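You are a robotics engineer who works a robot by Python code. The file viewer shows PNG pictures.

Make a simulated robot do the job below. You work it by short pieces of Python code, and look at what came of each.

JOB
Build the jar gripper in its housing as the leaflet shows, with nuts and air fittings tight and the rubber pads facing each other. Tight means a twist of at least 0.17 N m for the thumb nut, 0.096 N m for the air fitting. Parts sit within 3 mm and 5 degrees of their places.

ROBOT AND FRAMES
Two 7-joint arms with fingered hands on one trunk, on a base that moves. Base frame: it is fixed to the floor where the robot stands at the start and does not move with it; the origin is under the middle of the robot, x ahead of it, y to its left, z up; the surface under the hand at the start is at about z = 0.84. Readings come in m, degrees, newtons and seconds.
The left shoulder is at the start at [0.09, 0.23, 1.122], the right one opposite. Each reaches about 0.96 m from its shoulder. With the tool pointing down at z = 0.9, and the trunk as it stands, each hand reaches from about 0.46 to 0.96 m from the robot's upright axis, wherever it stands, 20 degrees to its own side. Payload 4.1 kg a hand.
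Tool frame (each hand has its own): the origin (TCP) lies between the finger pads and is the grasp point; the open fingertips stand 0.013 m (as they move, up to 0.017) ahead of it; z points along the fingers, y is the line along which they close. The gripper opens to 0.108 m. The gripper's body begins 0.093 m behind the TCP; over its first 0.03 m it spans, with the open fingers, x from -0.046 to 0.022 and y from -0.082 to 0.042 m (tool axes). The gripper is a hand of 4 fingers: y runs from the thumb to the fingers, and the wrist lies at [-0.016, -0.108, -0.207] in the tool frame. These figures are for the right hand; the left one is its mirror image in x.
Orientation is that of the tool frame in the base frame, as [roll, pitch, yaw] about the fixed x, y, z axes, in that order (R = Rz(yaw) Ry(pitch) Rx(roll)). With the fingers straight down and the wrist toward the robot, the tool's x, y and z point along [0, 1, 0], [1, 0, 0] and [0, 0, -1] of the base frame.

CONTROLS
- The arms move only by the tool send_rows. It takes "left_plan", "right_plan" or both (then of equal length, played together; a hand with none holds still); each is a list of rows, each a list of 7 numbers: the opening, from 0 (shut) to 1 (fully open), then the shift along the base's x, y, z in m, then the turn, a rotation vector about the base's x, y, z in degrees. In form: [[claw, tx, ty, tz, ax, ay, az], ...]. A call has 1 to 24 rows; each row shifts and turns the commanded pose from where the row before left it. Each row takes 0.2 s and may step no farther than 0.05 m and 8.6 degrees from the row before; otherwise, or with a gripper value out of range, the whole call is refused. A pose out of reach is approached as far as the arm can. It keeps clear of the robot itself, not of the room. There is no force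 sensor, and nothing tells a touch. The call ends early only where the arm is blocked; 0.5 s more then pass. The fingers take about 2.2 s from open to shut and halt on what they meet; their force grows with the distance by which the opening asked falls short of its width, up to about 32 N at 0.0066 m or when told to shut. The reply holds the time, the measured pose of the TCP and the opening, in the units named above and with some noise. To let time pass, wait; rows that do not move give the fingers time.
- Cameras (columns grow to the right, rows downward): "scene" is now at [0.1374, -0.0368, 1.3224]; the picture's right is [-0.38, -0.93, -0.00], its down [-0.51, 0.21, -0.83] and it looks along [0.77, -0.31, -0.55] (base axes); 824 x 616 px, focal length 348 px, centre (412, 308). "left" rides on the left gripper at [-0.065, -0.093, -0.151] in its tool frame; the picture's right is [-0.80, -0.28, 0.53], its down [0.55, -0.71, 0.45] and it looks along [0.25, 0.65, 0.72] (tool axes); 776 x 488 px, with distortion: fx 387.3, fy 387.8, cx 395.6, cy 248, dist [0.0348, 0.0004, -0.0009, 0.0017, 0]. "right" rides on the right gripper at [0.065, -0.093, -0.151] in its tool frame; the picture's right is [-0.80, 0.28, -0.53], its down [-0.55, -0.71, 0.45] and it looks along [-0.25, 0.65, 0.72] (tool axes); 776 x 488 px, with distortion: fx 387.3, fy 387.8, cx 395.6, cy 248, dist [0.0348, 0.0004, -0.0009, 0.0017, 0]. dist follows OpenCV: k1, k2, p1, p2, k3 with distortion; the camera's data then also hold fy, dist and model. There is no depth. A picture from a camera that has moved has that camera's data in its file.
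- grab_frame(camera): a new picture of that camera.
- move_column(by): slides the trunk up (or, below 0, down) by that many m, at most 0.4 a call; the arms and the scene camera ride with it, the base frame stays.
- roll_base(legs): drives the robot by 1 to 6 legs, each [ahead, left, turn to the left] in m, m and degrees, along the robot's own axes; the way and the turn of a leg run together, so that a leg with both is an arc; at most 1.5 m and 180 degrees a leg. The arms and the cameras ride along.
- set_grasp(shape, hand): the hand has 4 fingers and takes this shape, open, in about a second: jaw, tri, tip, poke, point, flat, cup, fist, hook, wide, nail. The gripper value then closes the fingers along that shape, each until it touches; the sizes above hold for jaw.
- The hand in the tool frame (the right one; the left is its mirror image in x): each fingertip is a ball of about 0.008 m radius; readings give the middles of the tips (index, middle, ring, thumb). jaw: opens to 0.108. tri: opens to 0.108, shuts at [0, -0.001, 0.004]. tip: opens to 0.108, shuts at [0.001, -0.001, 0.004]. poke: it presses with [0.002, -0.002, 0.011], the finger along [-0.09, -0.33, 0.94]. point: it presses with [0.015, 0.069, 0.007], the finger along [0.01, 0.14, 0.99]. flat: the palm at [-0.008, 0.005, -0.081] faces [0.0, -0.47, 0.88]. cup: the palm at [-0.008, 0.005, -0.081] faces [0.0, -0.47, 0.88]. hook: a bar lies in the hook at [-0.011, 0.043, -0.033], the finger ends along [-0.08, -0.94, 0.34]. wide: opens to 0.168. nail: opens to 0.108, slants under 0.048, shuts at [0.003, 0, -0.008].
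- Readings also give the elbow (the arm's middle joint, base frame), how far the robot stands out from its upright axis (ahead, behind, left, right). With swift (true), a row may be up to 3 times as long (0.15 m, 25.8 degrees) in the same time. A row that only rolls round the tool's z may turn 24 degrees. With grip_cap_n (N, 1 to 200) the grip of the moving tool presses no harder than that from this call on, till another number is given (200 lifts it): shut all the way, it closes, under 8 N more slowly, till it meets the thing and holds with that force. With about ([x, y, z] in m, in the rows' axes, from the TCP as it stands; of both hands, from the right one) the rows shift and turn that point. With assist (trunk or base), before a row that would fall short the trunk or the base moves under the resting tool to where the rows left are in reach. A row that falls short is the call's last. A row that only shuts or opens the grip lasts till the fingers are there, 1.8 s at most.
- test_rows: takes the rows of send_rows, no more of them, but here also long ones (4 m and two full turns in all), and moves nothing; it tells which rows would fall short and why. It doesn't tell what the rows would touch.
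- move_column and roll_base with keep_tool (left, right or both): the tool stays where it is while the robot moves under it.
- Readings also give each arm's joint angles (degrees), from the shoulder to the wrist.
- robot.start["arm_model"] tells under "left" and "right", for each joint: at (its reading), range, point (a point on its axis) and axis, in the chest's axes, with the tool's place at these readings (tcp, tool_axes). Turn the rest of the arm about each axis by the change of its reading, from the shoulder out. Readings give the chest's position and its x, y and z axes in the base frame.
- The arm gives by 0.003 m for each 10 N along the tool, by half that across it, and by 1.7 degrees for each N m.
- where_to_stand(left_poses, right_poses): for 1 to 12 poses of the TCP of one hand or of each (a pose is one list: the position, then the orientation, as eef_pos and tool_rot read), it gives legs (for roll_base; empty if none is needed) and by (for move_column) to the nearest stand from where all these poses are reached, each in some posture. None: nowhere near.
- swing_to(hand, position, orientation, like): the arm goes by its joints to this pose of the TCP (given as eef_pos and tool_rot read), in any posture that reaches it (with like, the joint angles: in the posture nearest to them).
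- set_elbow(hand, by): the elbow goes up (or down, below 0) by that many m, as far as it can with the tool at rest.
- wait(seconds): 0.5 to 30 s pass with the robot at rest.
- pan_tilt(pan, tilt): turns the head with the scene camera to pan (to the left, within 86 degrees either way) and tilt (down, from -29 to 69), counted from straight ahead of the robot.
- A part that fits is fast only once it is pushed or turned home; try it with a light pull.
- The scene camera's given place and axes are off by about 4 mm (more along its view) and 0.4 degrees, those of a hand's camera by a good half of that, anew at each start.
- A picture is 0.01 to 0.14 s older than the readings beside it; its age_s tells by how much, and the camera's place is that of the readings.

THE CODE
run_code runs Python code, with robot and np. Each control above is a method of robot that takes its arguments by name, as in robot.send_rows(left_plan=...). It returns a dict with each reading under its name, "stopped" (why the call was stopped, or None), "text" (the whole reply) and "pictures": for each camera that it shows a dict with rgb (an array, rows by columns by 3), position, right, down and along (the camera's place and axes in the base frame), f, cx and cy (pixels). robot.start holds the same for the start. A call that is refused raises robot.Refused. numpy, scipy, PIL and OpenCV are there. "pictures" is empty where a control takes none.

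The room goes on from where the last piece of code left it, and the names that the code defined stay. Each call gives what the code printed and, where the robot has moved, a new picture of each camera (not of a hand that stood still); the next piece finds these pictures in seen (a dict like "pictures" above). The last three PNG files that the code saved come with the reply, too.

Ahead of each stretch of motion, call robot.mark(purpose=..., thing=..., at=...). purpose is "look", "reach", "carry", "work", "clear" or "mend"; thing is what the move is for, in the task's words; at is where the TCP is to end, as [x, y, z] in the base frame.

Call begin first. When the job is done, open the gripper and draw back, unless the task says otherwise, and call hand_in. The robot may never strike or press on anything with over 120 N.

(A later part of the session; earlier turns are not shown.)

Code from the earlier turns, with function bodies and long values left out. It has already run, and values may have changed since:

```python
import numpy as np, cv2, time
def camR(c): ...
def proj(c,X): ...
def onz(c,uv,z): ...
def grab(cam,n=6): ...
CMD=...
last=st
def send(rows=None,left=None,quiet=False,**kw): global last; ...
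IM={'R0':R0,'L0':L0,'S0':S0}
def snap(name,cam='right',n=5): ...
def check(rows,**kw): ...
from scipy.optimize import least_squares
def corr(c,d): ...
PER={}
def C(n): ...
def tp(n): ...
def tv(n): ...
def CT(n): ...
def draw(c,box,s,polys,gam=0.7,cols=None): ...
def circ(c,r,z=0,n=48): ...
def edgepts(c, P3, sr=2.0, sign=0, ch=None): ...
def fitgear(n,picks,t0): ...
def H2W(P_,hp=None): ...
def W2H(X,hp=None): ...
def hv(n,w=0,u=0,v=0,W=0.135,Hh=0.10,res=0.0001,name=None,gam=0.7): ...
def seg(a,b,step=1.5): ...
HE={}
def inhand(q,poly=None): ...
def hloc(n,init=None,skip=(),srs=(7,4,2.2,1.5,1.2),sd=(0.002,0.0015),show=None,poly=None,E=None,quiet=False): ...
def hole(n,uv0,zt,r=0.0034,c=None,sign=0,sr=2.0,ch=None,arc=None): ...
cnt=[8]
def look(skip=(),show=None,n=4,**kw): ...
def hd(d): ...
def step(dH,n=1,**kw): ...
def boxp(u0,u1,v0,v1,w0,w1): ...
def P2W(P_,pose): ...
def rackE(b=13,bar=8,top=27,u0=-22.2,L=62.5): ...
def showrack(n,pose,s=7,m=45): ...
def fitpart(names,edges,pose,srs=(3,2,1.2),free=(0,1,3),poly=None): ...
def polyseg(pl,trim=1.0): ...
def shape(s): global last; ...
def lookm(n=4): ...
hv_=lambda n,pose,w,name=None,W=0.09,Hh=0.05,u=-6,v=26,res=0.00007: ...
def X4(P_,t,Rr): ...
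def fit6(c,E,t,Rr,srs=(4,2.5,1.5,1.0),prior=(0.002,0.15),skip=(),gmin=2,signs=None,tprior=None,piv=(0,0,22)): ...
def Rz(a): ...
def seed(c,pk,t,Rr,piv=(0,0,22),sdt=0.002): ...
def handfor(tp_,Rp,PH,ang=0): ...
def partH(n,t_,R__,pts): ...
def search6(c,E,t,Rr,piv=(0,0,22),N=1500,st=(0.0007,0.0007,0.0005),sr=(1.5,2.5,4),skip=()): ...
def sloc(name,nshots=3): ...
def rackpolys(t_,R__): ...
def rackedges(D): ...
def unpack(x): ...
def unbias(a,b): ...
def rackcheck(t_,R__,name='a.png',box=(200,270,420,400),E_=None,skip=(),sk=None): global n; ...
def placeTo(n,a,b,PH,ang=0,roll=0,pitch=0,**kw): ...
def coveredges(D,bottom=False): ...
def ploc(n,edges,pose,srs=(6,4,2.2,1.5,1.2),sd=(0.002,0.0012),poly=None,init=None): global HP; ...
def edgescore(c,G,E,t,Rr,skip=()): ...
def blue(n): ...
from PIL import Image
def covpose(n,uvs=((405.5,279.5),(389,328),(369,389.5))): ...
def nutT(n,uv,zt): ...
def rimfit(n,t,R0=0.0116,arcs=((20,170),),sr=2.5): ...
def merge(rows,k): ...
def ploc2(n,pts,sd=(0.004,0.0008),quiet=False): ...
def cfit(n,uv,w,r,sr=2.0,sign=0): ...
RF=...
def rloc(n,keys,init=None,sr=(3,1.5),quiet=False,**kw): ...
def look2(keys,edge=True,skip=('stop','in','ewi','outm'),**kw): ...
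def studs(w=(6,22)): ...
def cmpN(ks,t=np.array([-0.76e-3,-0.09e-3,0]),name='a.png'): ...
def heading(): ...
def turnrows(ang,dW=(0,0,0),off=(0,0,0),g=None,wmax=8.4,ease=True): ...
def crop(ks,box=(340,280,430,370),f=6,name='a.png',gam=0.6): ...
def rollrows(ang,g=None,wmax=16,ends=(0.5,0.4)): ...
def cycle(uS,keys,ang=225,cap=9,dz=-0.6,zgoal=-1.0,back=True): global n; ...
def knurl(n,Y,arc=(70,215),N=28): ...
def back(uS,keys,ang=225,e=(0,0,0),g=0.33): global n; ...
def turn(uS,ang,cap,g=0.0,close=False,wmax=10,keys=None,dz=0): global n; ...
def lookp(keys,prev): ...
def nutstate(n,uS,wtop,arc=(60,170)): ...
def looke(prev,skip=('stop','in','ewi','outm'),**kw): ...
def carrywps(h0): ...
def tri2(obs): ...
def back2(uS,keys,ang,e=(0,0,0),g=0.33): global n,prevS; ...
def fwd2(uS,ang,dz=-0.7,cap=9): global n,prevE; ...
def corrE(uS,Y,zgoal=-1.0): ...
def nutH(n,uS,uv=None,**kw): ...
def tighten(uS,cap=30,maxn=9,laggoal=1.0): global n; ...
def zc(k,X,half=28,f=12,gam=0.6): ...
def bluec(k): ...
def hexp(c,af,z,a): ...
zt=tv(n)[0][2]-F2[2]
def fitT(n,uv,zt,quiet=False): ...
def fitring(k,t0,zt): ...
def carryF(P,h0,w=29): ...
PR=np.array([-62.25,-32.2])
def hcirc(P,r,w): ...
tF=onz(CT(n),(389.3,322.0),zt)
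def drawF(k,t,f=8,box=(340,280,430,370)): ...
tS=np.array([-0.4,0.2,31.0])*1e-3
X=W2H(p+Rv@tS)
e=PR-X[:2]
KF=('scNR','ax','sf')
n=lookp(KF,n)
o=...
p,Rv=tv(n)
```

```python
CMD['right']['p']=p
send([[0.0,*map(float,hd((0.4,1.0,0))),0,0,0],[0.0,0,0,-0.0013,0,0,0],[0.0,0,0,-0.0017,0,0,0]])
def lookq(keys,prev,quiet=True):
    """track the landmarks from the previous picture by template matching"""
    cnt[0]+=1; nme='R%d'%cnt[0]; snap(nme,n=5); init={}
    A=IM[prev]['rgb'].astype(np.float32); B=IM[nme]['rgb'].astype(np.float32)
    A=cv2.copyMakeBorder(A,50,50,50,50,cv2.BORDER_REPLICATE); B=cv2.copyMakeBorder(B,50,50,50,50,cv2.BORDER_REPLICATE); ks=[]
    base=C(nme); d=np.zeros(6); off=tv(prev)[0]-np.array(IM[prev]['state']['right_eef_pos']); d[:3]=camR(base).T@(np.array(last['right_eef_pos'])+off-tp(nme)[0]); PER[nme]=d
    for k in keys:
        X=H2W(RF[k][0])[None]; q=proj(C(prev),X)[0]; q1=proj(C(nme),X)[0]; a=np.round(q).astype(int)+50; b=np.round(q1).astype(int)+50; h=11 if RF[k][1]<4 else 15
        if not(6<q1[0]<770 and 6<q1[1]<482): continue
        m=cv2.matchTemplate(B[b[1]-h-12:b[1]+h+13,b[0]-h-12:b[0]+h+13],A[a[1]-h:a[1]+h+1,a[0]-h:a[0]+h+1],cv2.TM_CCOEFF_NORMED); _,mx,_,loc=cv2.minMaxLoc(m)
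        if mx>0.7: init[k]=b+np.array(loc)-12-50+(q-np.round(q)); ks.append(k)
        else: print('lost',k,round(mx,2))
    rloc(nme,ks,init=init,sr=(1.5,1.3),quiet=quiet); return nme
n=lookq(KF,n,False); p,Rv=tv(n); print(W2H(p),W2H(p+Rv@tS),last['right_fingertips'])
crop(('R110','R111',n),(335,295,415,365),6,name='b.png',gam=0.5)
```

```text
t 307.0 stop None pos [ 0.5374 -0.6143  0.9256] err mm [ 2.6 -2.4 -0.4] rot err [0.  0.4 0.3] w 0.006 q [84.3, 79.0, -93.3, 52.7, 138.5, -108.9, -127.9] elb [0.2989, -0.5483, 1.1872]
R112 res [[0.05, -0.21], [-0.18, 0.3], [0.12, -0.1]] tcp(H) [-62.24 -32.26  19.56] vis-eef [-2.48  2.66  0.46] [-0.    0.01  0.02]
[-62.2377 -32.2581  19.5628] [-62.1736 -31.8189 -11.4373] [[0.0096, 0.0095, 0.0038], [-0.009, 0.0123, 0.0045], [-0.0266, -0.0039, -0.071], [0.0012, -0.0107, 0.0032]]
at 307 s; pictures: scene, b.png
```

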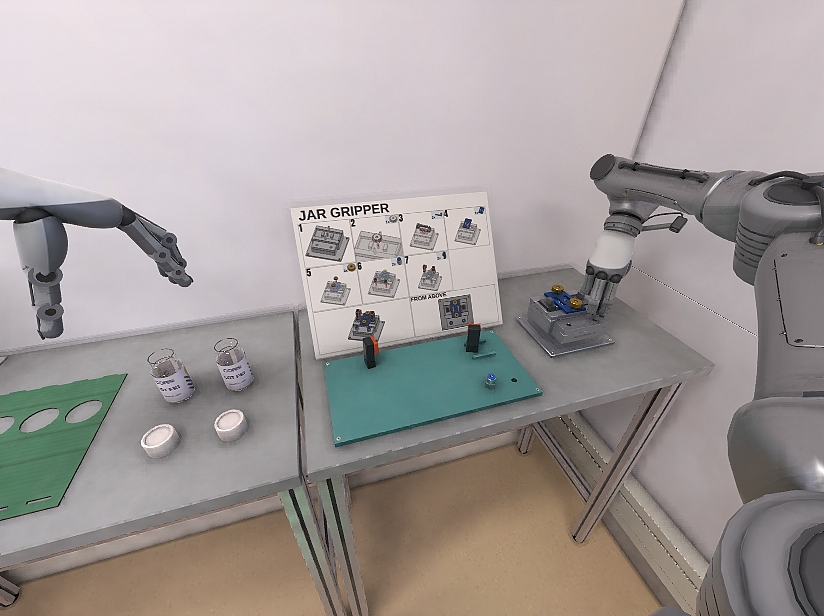

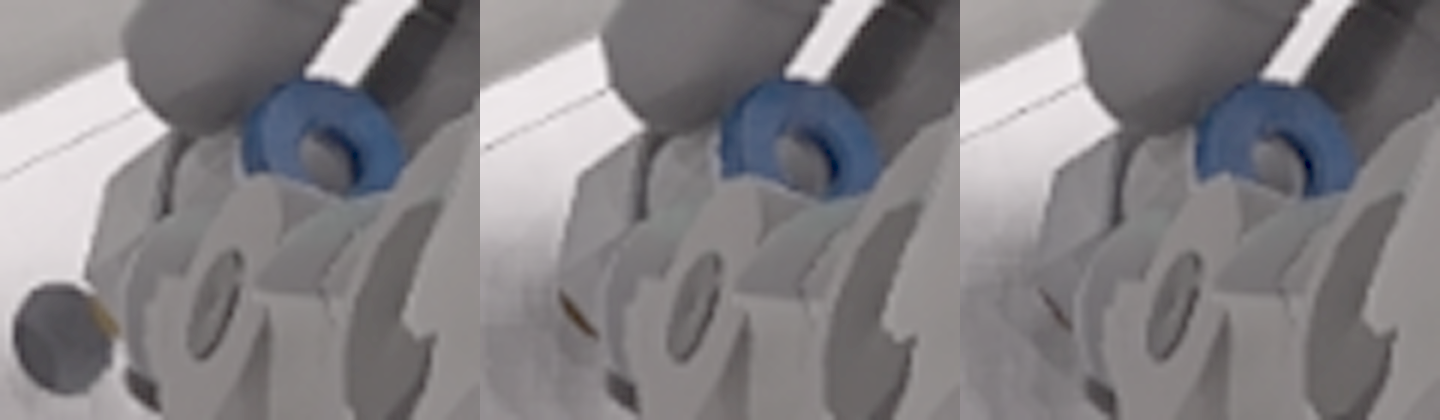

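```python
CMD['right']['p']=p
send([[0.0,0,0,-0.0018,0,0,0],[0.0,0,0,-0.0017,0,0,0]])
n=lookq(KF,n,False); p,Rv=tv(n); print(W2H(p),last['right_fingertips'])
crop(('R111','R112',n),(335,295,415,365),6,name='b.png',gam=0.5)
```

```text
t 307.9 stop None pos [ 0.5366 -0.6138  0.9238] err mm [ 1.7 -2.2  1.2] rot err [0.2 0.3 0.3] w 0.0061 q [83.9, 78.8, -93.2, 52.4, 138.5, -108.9, -128.2] elb [0.3, -0.5481, 1.189]
R113 res [[0.1, -0.35], [-0.14, 0.27], [0.03, 0.05]] tcp(H) [-62.63 -32.9   17.44] vis-eef [-2.13  1.56  0.14] [0.   0.01 0.03]
[-62.6332 -32.896   17.4413] [[0.0096, 0.0095, 0.0038], [-0.0098, 0.0111, 0.0026], [-0.0266, -0.0039, -0.071], [-0.0008, -0.0118, 0.0025]]
at 308 s; pictures: scene, b.png
```

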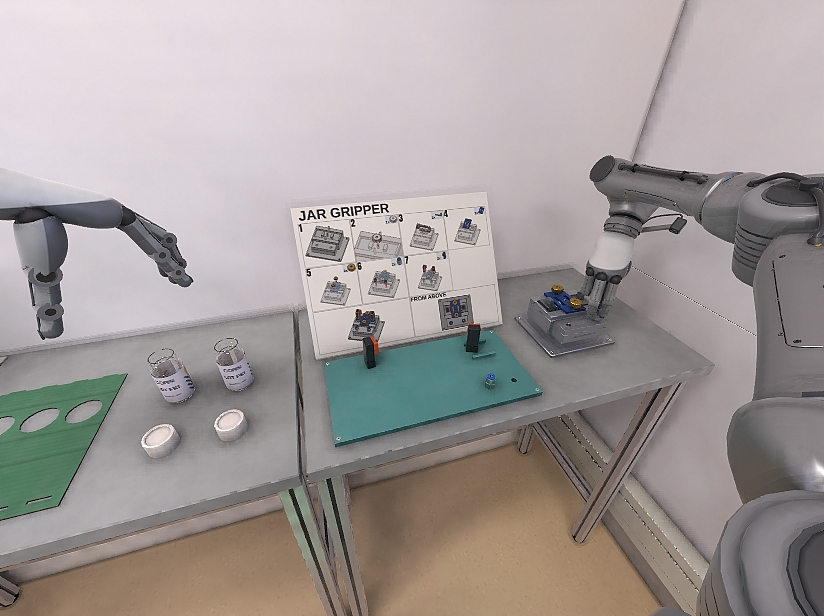

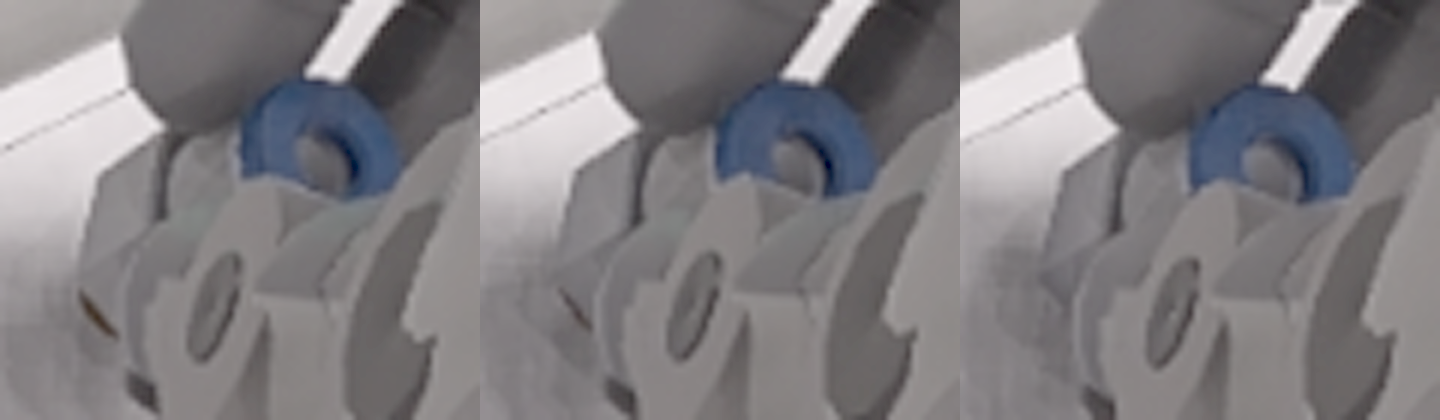

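```python
def axisW(k,uv,P):
    O=W2H(C(k)['position']); d=W2H(onz(C(k),uv,0.92))-O; s=((np.array(P)-O[:2])@d[:2])/(d[:2]@d[:2]); return O+s*d
print(axisW(n,(388.0,323.0),PR)); nS0=n
CMD['right']['p']=p
robot.mark(purpose='work',thing='air fitting',at=[float(x) for x in H2W((PR[0],PR[1],13))])
rows=[[0.0,*map(float,hd((0.3,0.3,0))),0,0,-4.0],[0.0,0,0,0,0,0,-8.0]]+rollrows(-248,g=0.0,wmax=14,ends=(0.8,0.4))
if check(rows): send(rows)
n=look(skip=('stop','in','ewi','outm','port'),show='b.png'); print(last['right_fingertips']); crop((nS0,n),(335,295,415,365),8,gam=0.5)
```

```text
[-62.0328 -32.1931  17.8899]
t 312.6 stop None pos [ 0.539  -0.6126  0.9236] err mm [ 4.2 -0.6 -0.3] rot err [-0.1  0.  -0.1] w 0.0064 q [91.7, 83.6, -102.9, 91.9, 94.7, -106.8, 161.4] elb [0.275, -0.5558, 1.2146]
R114 pts 85 med 0.11 tcp(H) [-61.09 -30.69  17.41] vis-raw [-3.16  2.31  0.35] vis-eef [-2.8   2.42  0.31] rot [-0.01  0.03  0.01]
[[0.009, 0.0083, 0.0044], [-0.0103, 0.011, 0.0042], [-0.0266, -0.0039, -0.071], [0.0009, -0.0115, 0.0027]]
at 313 s; pictures: scene, right, b.png, a.png
```

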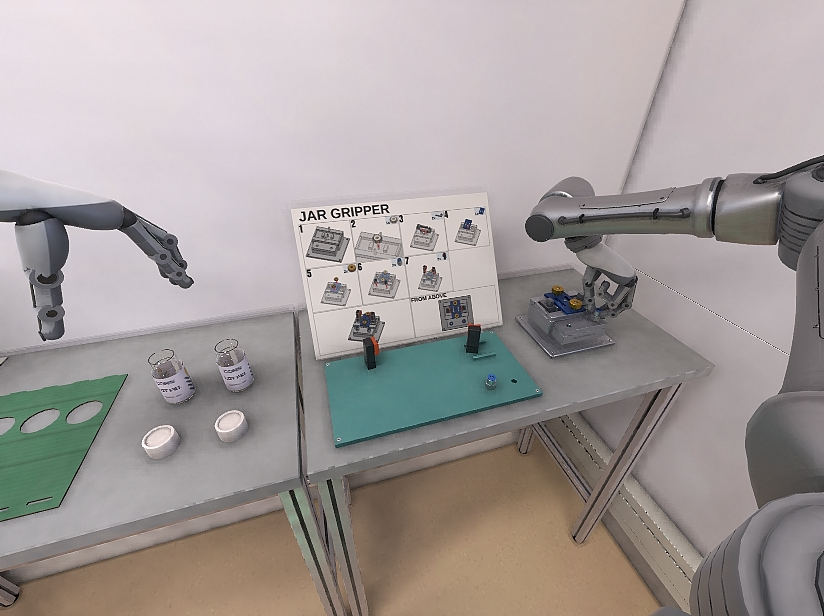

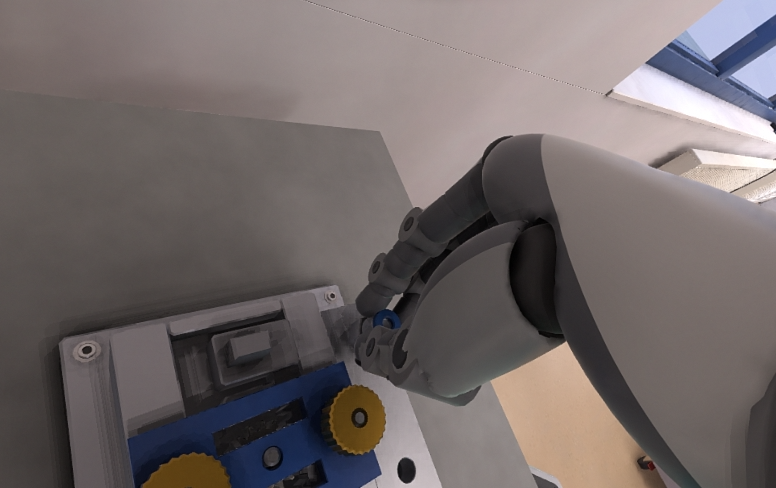

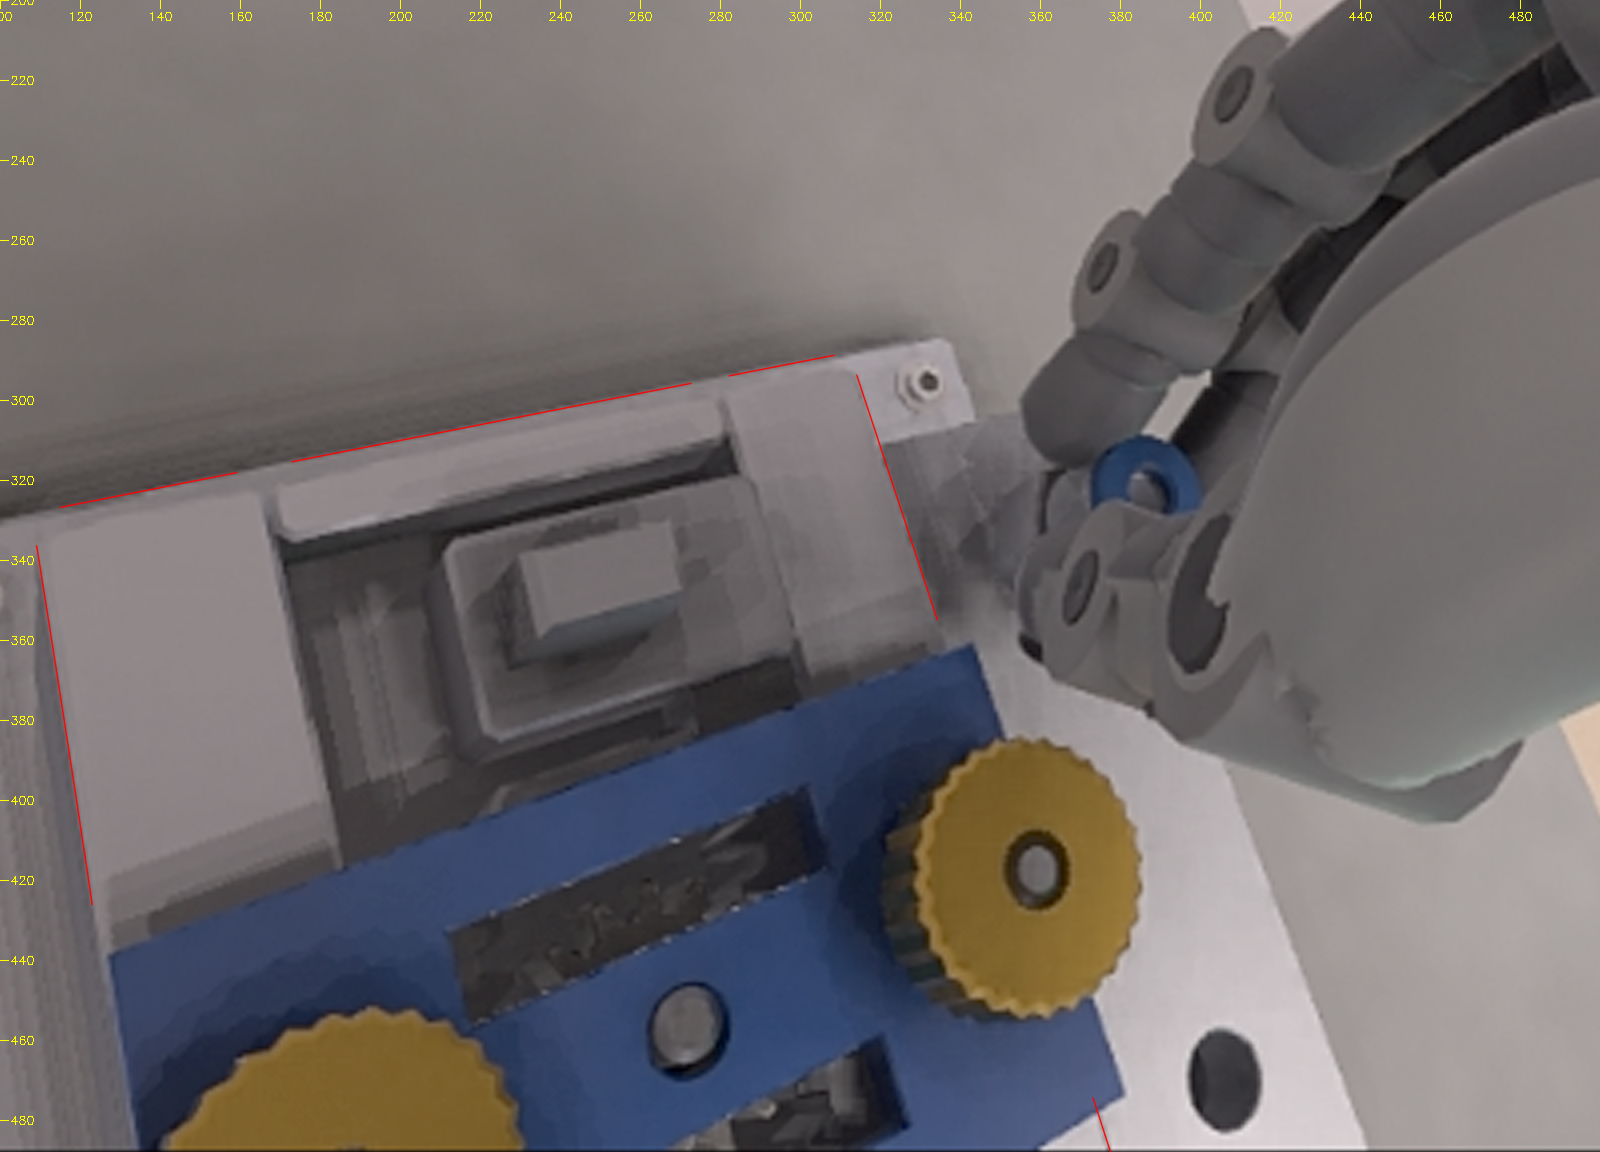

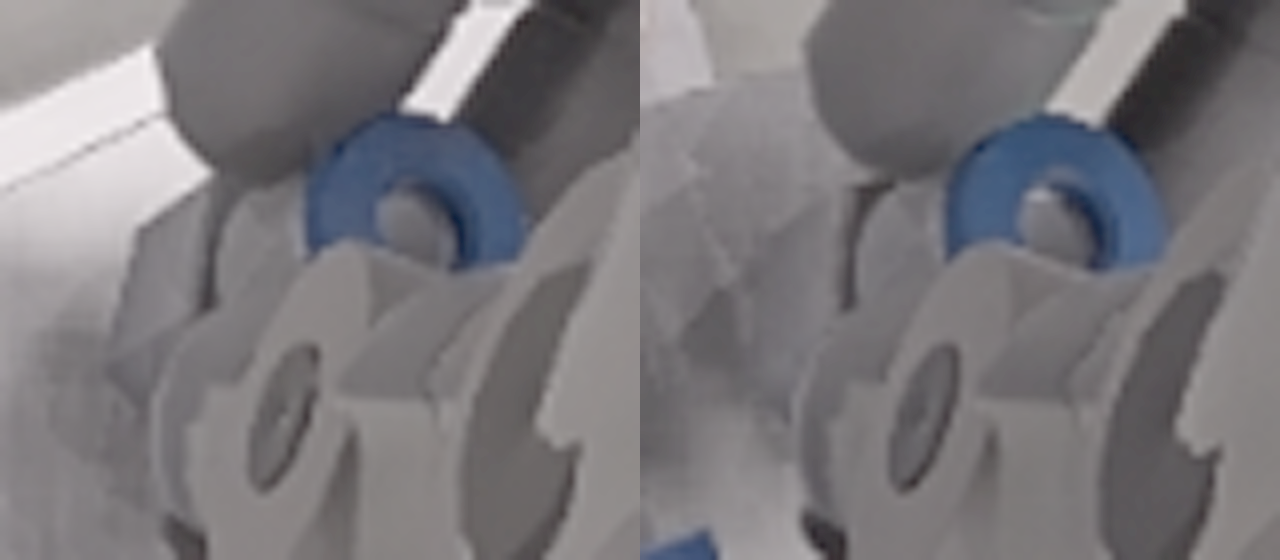

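```python
KE=('sn','ax','pL','scNR')
rloc(n,KE,init={'sn':(359.2,417.3),'ax':(272,456),'pL':(406.5,470),'scNR':(332,295)}); print(axisW(n,(387.7,323.2),PR)); prevE=n; prevS=nS0
def ringC(k,P,wtop):
    c=C(k); q=proj(c,H2W((P[0],P[1],wtop-1))[None])[0]; x0,y0=np.round(q).astype(int)-24; f=4
    im=cv2.resize(c['rgb'][y0:y0+49,x0:x0+49].astype(np.float32),None,fx=f,fy=f,interpolation=cv2.INTER_CUBIC)
    ch=(im[...,2]-im[...,0])/(im[...,2]+im[...,0]+10); m=(ch>0.17).astype(np.uint8)
    cs,_=cv2.findContours(m,cv2.RETR_EXTERNAL,cv2.CHAIN_APPROX_NONE); cs=[x for x in cs if cv2.contourArea(x)>1000]
    cc=min(cs,key=lambda x:np.linalg.norm(x[:,0].mean(0)-24.5*f)); hu=cv2.convexHull(cc); M=cv2.moments(hu)
    uv=np.array([x0+(M['m10']/M['m00']+0.5)/f-0.5,y0+(M['m01']/M['m00']+0.5)/f-0.5]); Y=axisW(k,uv,P); Y[2]+=1.0; p,Rv=tv(k)
    print(k,'fitting top',Y.round(2),'area',round(M['m00']/f/f),'in tool',((H2W(Y)-p)@Rv*1e3).round(2)); return Y
def backF(ang,lift,e=(0,0,0),g=0.2):
    global n,prevS
    CMD['right']['p']=tv(n)[0]; d=hd(e); L=lift*1e-3
    rows=[[g,0,0,0,0,0,0],[g,0,0,L*0.55,0,0,4.0],[g,0,0,L*0.45,0,0,8.5]]+rollrows(ang-23,g=g,wmax=22,ends=(0.7,0.7))+[[g,float(d[0]),float(d[1]),float(d[2])-L*0.6,0,0,8.0],[g,0,0,-L*0.4,0,0,2.5]]
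    if not check(rows): raise Exception('reach')
    r=send(rows,quiet=True)
    if r['stopped']: raise Exception('stopped')
    n=lookq(KF,prevS); prevS=n; print('   t',last['time'],'tcp',W2H(tv(n)[0]).round(2),last['right_joint angles'])
backF(260,12,e=(0,0,0.3)); Y=ringC(n,PR,17.3)
crop((nS0,n),(325,290,415,370),8,gam=0.5)
```

```text
R114 res [[-0.44, 0.25], [0.02, -0.21], [0.14, 0.07], [0.51, -0.14]] tcp(H) [-60.53 -32.54  18.62] vis-eef [-2.41  0.52  1.52] [0.   0.05 0.02]
[-62.2397 -32.2509  17.5443]
lost ax 0.7
   t 317.4 tcp [-61.21 -32.32  16.68] [84.4, 78.6, -94.5, 52.2, 139.0, -108.5, -128.5]
R115 fitting top [-62.15 -32.2   17.46] area 653 in tool [ 0.7   0.65 -0.77]
at 317 s; pictures: scene, right, a.png
```

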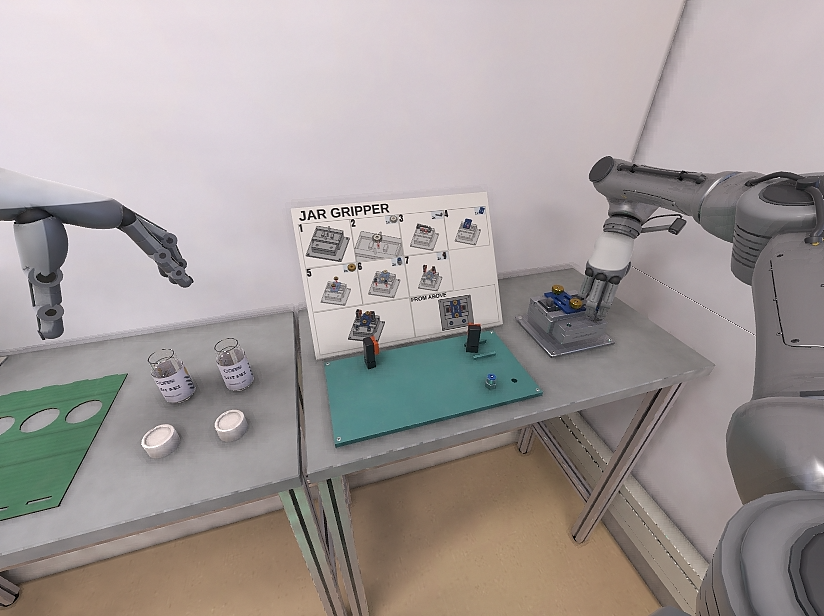

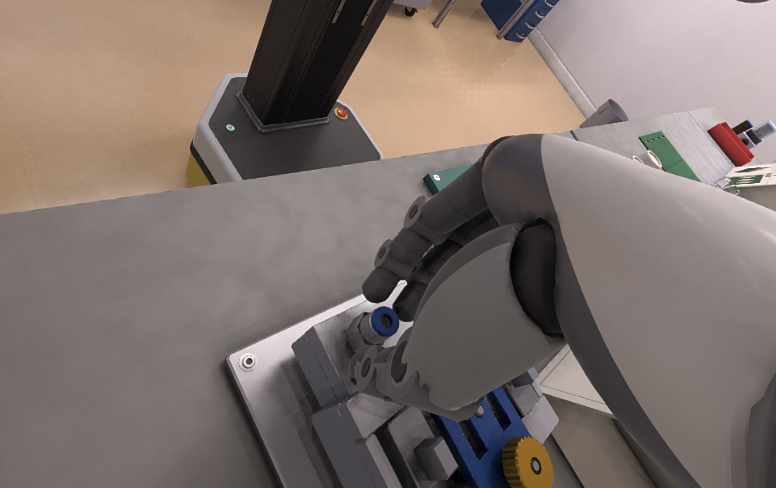

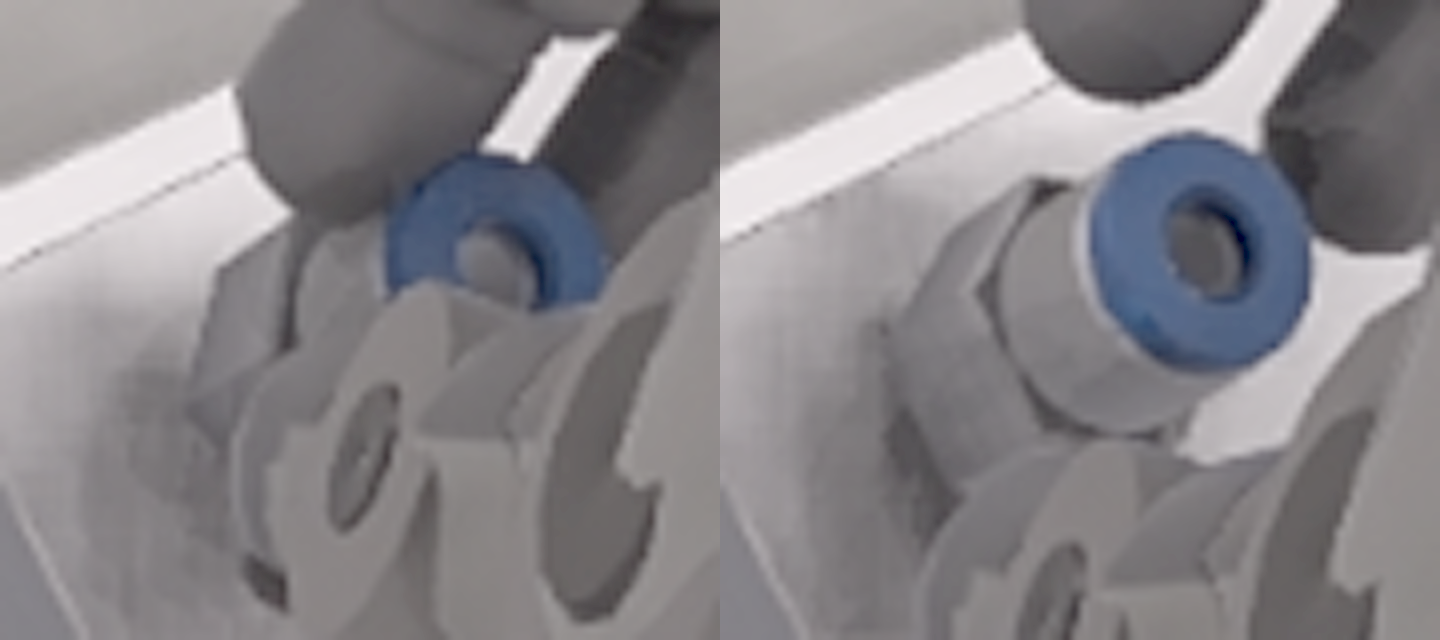

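```python
def hexph(k,Y,arc=(-25,75),show=False):
    """hex corner direction in the tool frame (deg mod 60), from the side that the camera sees"""
    p,Rv=tv(k); t=(H2W(Y)-p)@Rv; c=CT(k); g=cv2.GaussianBlur(np.log(c['rgb'].astype(np.float32).mean(2)+8),(0,0),0.6); gx=cv2.Sobel(g,cv2.CV_32F,1,0); gy=cv2.Sobel(g,cv2.CV_32F,0,1)
    best=[]
    for ph in np.arange(0,60,1.0):
        sc=[];L=[]
        for i in range(-2,3):
            a0,a1=np.radians([ph+60*i,ph+60*i+60]); A=0.0092*np.array([np.cos(a0),np.sin(a0),0]); B=0.0092*np.array([np.cos(a1),np.sin(a1),0])
            for dz in (0.0125,0.0235):
                s=np.linspace(0,1,12)[:,None]; P_=A+(B-A)*s; an=np.degrees(np.arctan2(P_[:,1],P_[:,0])); ok=(an>arc[0]+(0 if dz<0.02 else -15))&(an<arc[1]-(30 if dz<0.02 else 25))
                if ok.sum()<2: continue
                q=proj(c,P_+t+[0,0,dz]); d=q[-1]-q[0]; nr=np.array([-d[1],d[0]])/np.linalg.norm(d); q=q[ok].astype(np.float32); L.append(P_[ok]+t+[0,0,dz])
                v=np.abs(cv2.remap(gx,q[None,:,0],q[None,:,1],1)*nr[0]+cv2.remap(gy,q[None,:,0],q[None,:,1],1)*nr[1])[0]; sc+=list(np.sqrt(v))
        best.append((np.mean(sc),ph,L))
    s,ph,L=max(best,key=lambda x:x[0]); h=np.degrees(np.arctan2(Rv[1,1],Rv[0,1]))
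    if show: return ph,draw(c,(335,295,415,365),6,L)
    return ph
def fwdF(ang,dz=-0.7,cap=9,keys=None):
    global n,prevE
    CMD['right']['p']=tv(n)[0]
    rows=[[0.02,0,0,0,0,0,0],[0.02,0,0,dz*1e-3,0,0,-7.0]]+rollrows(-(ang-7),g=0.02,wmax=16,ends=(0.8,0.4))
    if not check(rows): raise Exception('reach')
    r=send(rows,grip_cap_n=cap,quiet=True)
    if r['stopped']: raise Exception('stopped')
    n=lookq(KE,prevE); prevE=n; print('   end tcp',W2H(tv(n)[0]).round(2),np.round(np.array(last['right_fingertips'])[[0,1,3]]*1e3,1).tolist(),last['right_grip_width'])
def corrF(P,Y,dz):
    X=W2H(tv(prevS)[0]); R0=tv(prevS)[1]; goal=W2H(H2W(Y)-R0@np.array([0,0.0004,0])); goal[2]=Y[2]-0.8+dz
    return np.clip((goal-X)*0.6-[0,0,dz*0.6],-0.8,0.8)
ims=[hexph(n,Y,show=True)]
for i in range(2):
    e=corrF(PR,Y,-0.7); fwdF(260); backF(260,12,e=e); Y=ringC(n,PR,Y[2]-0.7); ims.append(hexph(n,Y,show=True))
print([a for a,b in ims]); Image.fromarray(np.hstack([(255*(b/255.)**0.6).astype(np.uint8) for a,b in ims])).save('a.png')
```

```text
end tcp [-58.44 -33.67  18.45] [[9.2, 6.4, 3.0], [-10.0, 14.3, 5.1], [1.2, -10.0, 3.5]] 0.008
   t 327.2 tcp [-62.42 -31.66  15.6 ] [86.0, 78.5, -98.0, 52.3, 140.8, -107.6, -129.2]
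R117 fitting top [-62.34 -32.2   16.74] area 659 in tool [ 0.25 -0.48 -1.14]
   end tcp [-60.03 -33.26  17.26] [[9.0, 8.1, 2.8], [-7.1, 13.0, 5.5], [0.7, -11.7, 2.1]] 0.0108
   t 337.3 tcp [-61.99 -32.45  14.67] [85.6, 78.5, -97.6, 52.2, 140.4, -107.6, -129.5]
R119 fitting top [-62.32 -32.2   16.41] area 669 in tool [ 0.13  0.4  -1.73]
[np.float64(35.0), np.float64(20.0), np.float64(9.0)]
at 337 s; pictures: scene, a.png
```

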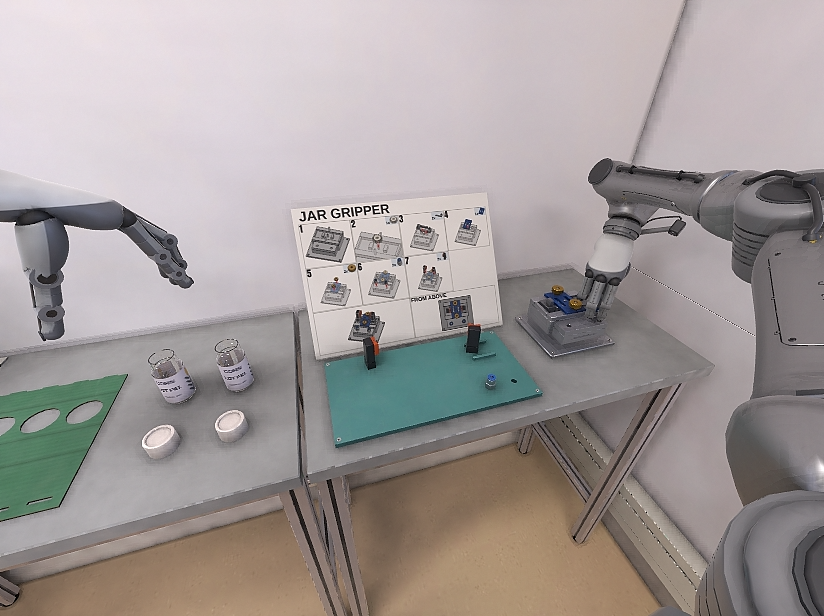

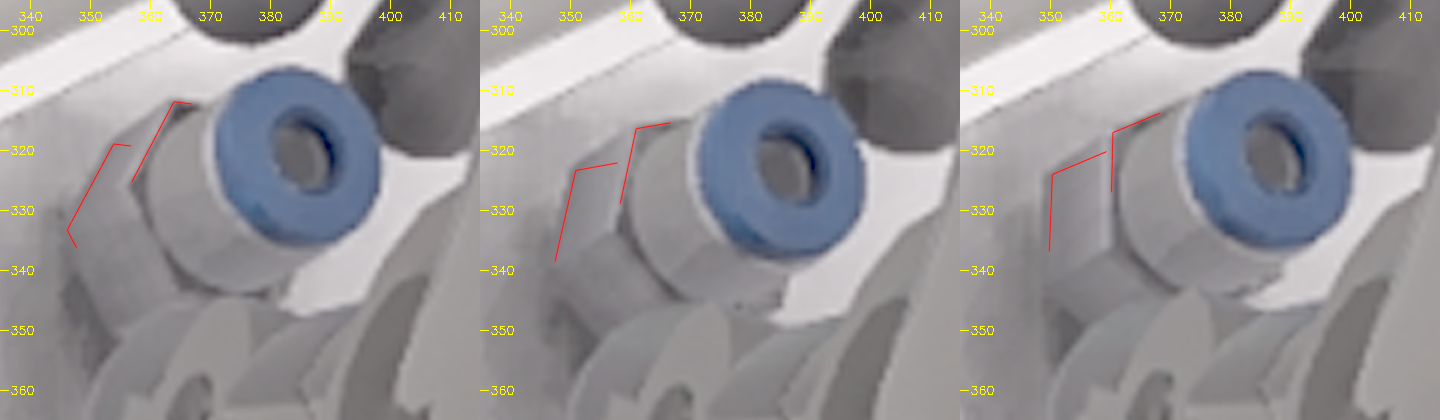

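```python
ims=ims[-1:]; ends=[]
for i in range(2):
    e=corrF(PR,Y,-0.6); fwdF(260,dz=-0.6,cap=15); ends.append(n); backF(260,12,e=e); Y=ringC(n,PR,Y[2]-0.6); ims.append(hexph(n,Y,show=True))
print([a for a,b in ims]); Image.fromarray(np.hstack([(255*(b/255.)**0.6).astype(np.uint8) for a,b in ims])).save('a.png')
crop(['R116','R118']+ends,(335,290,420,370),4,name='b.png',gam=0.5)
```

```text
end tcp [-59.51 -33.7   16.19] [[8.7, 5.4, 3.0], [-8.3, 13.3, 5.3], [1.2, -10.5, 2.3]] 0.0069
   t 347.1 tcp [-61.98 -31.58  14.48] [86.1, 78.3, -98.4, 52.0, 141.0, -107.7, -129.5]
R121 fitting top [-62.36 -32.2   15.75] area 660 in tool [ 0.67 -0.28 -1.27]
   end tcp [-60.95 -33.14  16.  ] [[10.4, 8.1, 4.3], [-10.4, 10.7, 5.3], [1.3, -12.5, 3.6]] 0.0064
   t 357.2 tcp [-62.87 -31.85  14.73] [87.7, 78.1, -102.3, 52.0, 142.8, -106.7, -130.8]
R123 fitting top [-62.19 -32.2   14.59] area 643 in tool [-0.35 -0.68  0.13]
[np.float64(9.0), np.float64(17.0), np.float64(35.0)]
at 357 s; pictures: scene, a.png, b.png
```

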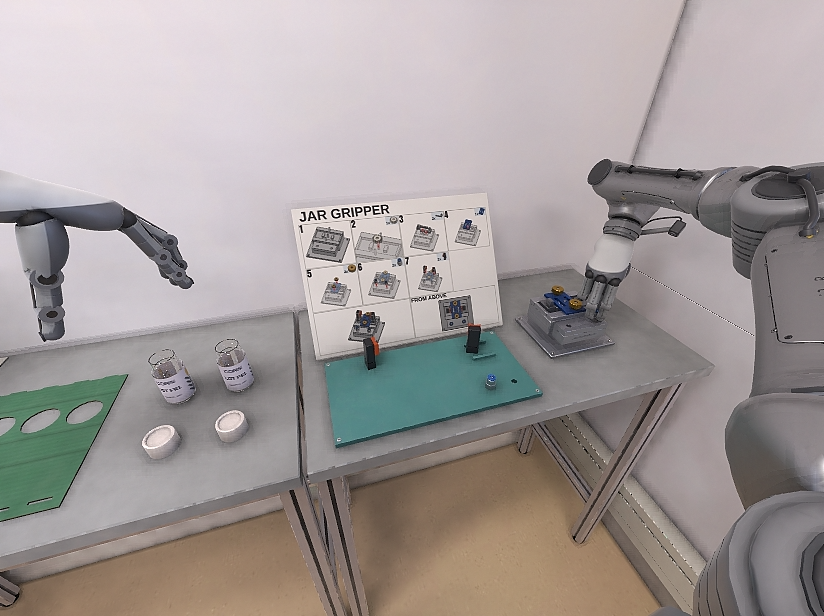

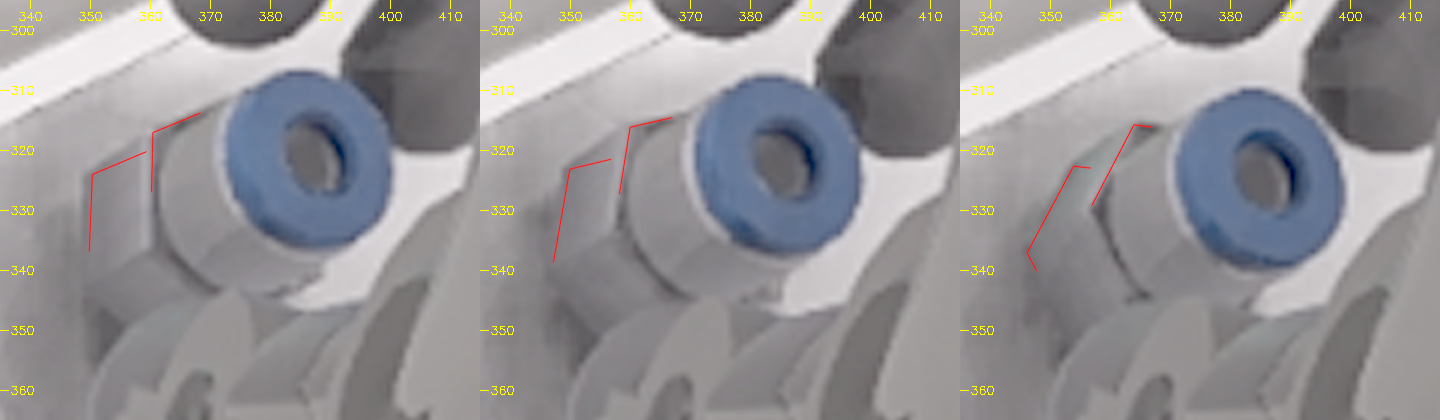

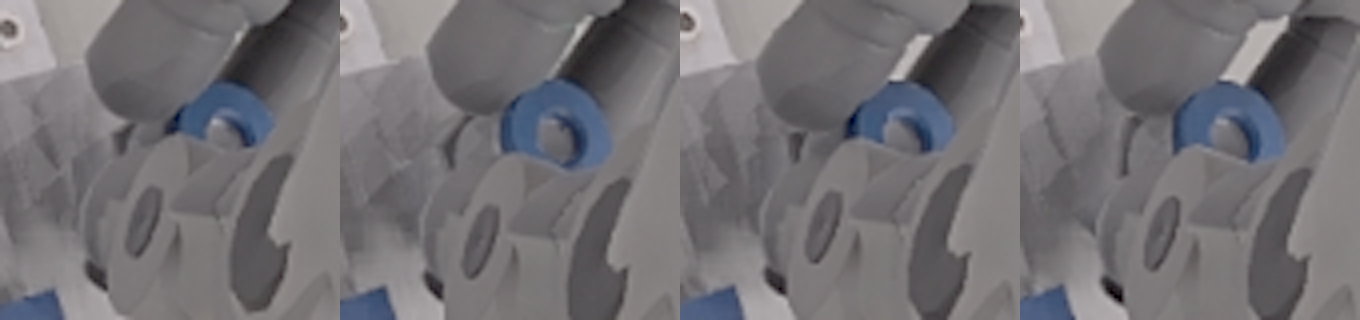

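```python
ims=ims[-1:]; Y[2]=14.9
e=corrF(PR,Y,-0.6); fwdF(260,dz=-0.8,cap=15); nE=n; backF(260,12,e=e); Y=ringC(n,PR,Y[2]-0.6); ims.append(hexph(n,Y,show=True))
print([a for a,b in ims]); Image.fromarray(np.hstack([(255*(b/255.)**0.6).astype(np.uint8) for a,b in ims])).save('a.png')
s=grab('scene',8); Image.fromarray(cv2.resize(s['rgb'][280:350,560:630],None,fx=12,fy=12,interpolation=cv2.INTER_CUBIC)).save('b.png')
```

```text
end tcp [-60.88 -32.84  15.31] [[9.1, 9.4, 3.2], [-9.5, 10.7, 5.6], [1.4, -12.3, 2.2]] 0.0085
   t 366.9 tcp [-61.95 -34.52  12.52] [87.0, 78.0, -100.6, 51.4, 141.7, -107.3, -130.7]
R125 fitting top [-62.27 -32.2   14.5 ] area 667 in tool [-1.07  2.09 -1.97]
[np.float64(35.0), np.float64(35.0)]
at 367 s; pictures: scene, a.png, b.png
```

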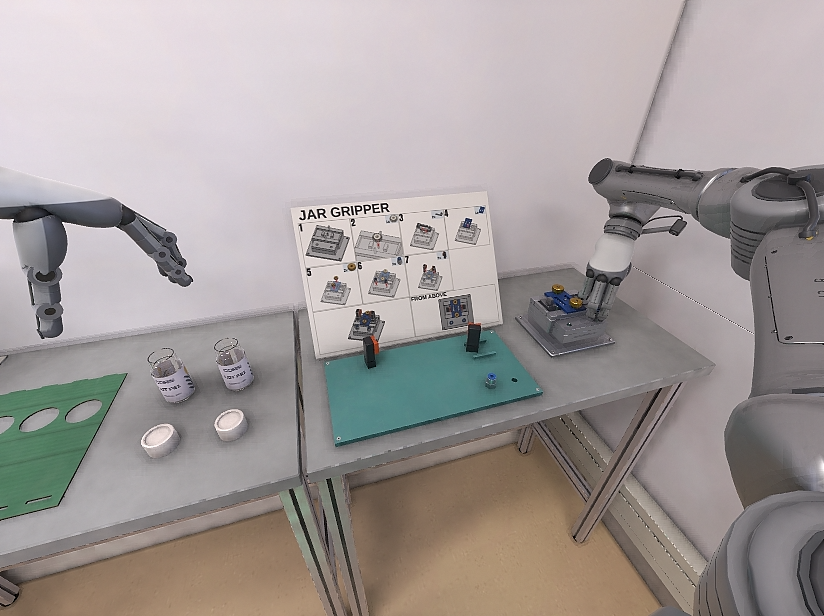

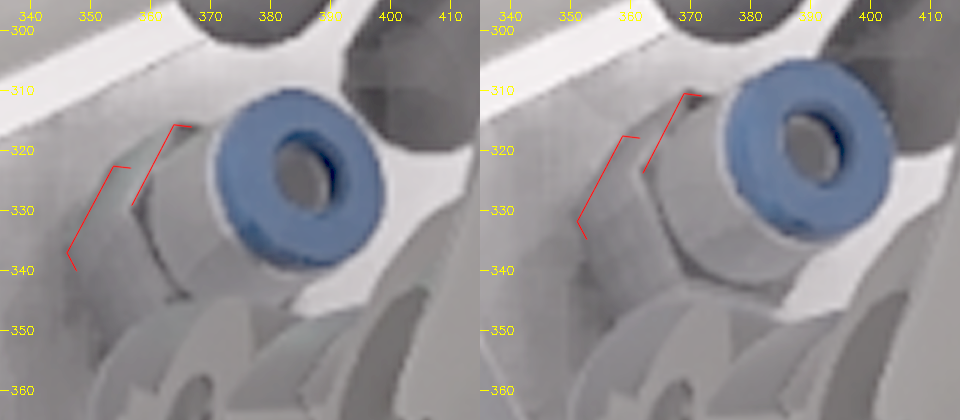

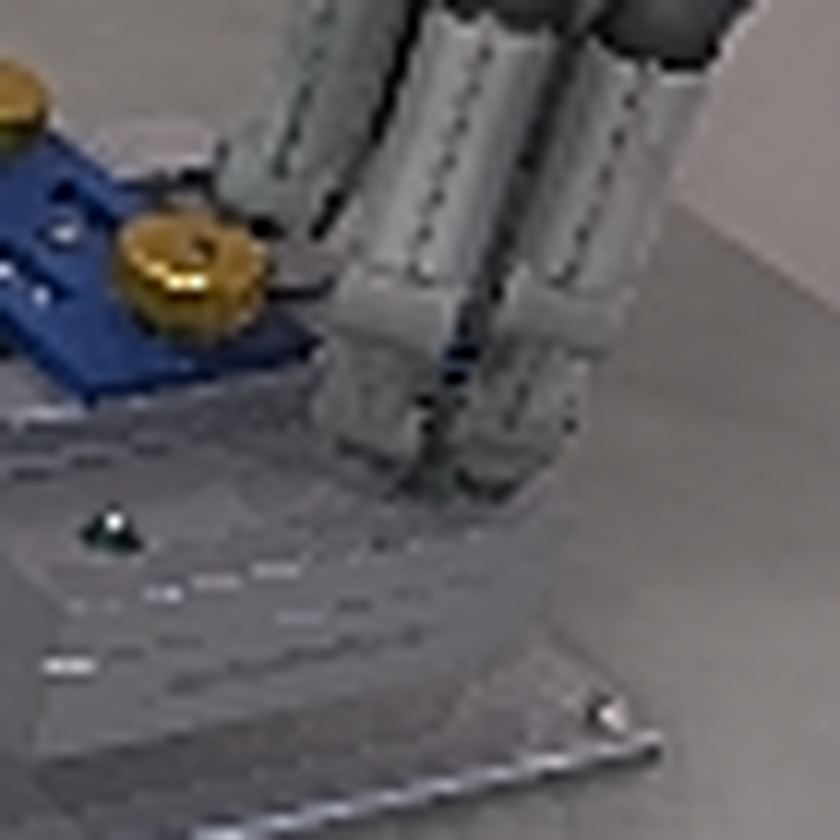

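```python
def seg2(a,b,N=14): return np.linspace(a,b,N)
BE={'bN':seg2((-77.8,-50,-10.25),(-77.8,-22,-10.25)),'bR':seg2((-76,-52,-10.25),(-44,-52,-10.25))}
def refine(k,keys,E):
    pts=[]
    for q in keys:
        X,r=RF[q]; uv,Yy,rr=cfit(k,proj(C(k),H2W(X)[None])[0],X[2],r,sr=1.3)
        if abs(rr-r)<0.45: pts.append((X,uv))
    Xs=H2W(np.array([a for a,b in pts],float)); U=np.array([b for a,b in pts]); d=PER[k].copy(); PER.pop(k); base=C(k)
    for sr in (2,1.3):
        c=corr(base,d); X=[];Q=[];N=[]
        for P_ in E.values():
            W=H2W(P_); q,nr,g=edgepts(c,W,sr); X.append(W);Q.append(q);N.append(nr)
        X,Q,N=map(np.concatenate,(X,Q,N))
        s=least_squares(lambda d:np.r_[(proj(corr(base,d),Xs)-U).ravel()/0.3,((proj(corr(base,d),X)-Q)*N).sum(1)/0.8,d/np.repeat((0.004,0.0008),3)],d,x_scale=1e-3,loss='soft_l1'); d=s.x
    PER[k]=d; return len(pts)
for k in ('R115','R117','R119','R121','R123','R125'):
    m=refine(k,('scNR','sf'),BE); Yk=ringC(k,PR,15.5); print('   ',m,W2H(tv(k)[0]).round(2),hexph(k,Yk))
Y=Yk
Image.fromarray(draw(C(n),(280,280,420,400),8,[H2W(v) for v in BE.values()]+[H2W(hexp(PR*1.0,16,-10.25,0)*1)[:0] if False else hcirc(PR,9.2,-10.25),hcirc(PR,7,Y[2])])).save('a.png')
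```

```text
R115 fitting top [-61.83 -32.18  17.52] area 653 in tool [ 0.91  0.33 -1.28]
    2 [-60.91 -31.93  16.24] 35.0
R117 fitting top [-61.86 -32.19  17.16] area 659 in tool [ 0.55 -0.94 -1.87]
    2 [-61.96 -31.1   15.3 ] 20.0
R119 fitting top [-61.95 -32.19  16.67] area 669 in tool [ 0.35  0.07 -2.26]
    2 [-61.64 -32.05  14.41] 10.0
R121 fitting top [-61.92 -32.19  16.11] area 660 in tool [ 0.91 -0.65 -1.87]
    2 [-61.56 -31.12  14.25] 18.0
R123 fitting top [-61.91 -32.19  14.84] area 643 in tool [-0.16 -0.97 -0.34]
    2 [-62.6  -31.49  14.5 ] 35.0
R125 fitting top [-61.99 -32.19  14.81] area 667 in tool [-0.79  1.67 -2.63]
    2 [-61.68 -34.01  12.17] 35.0
at 367 s; pictures: a.png
```

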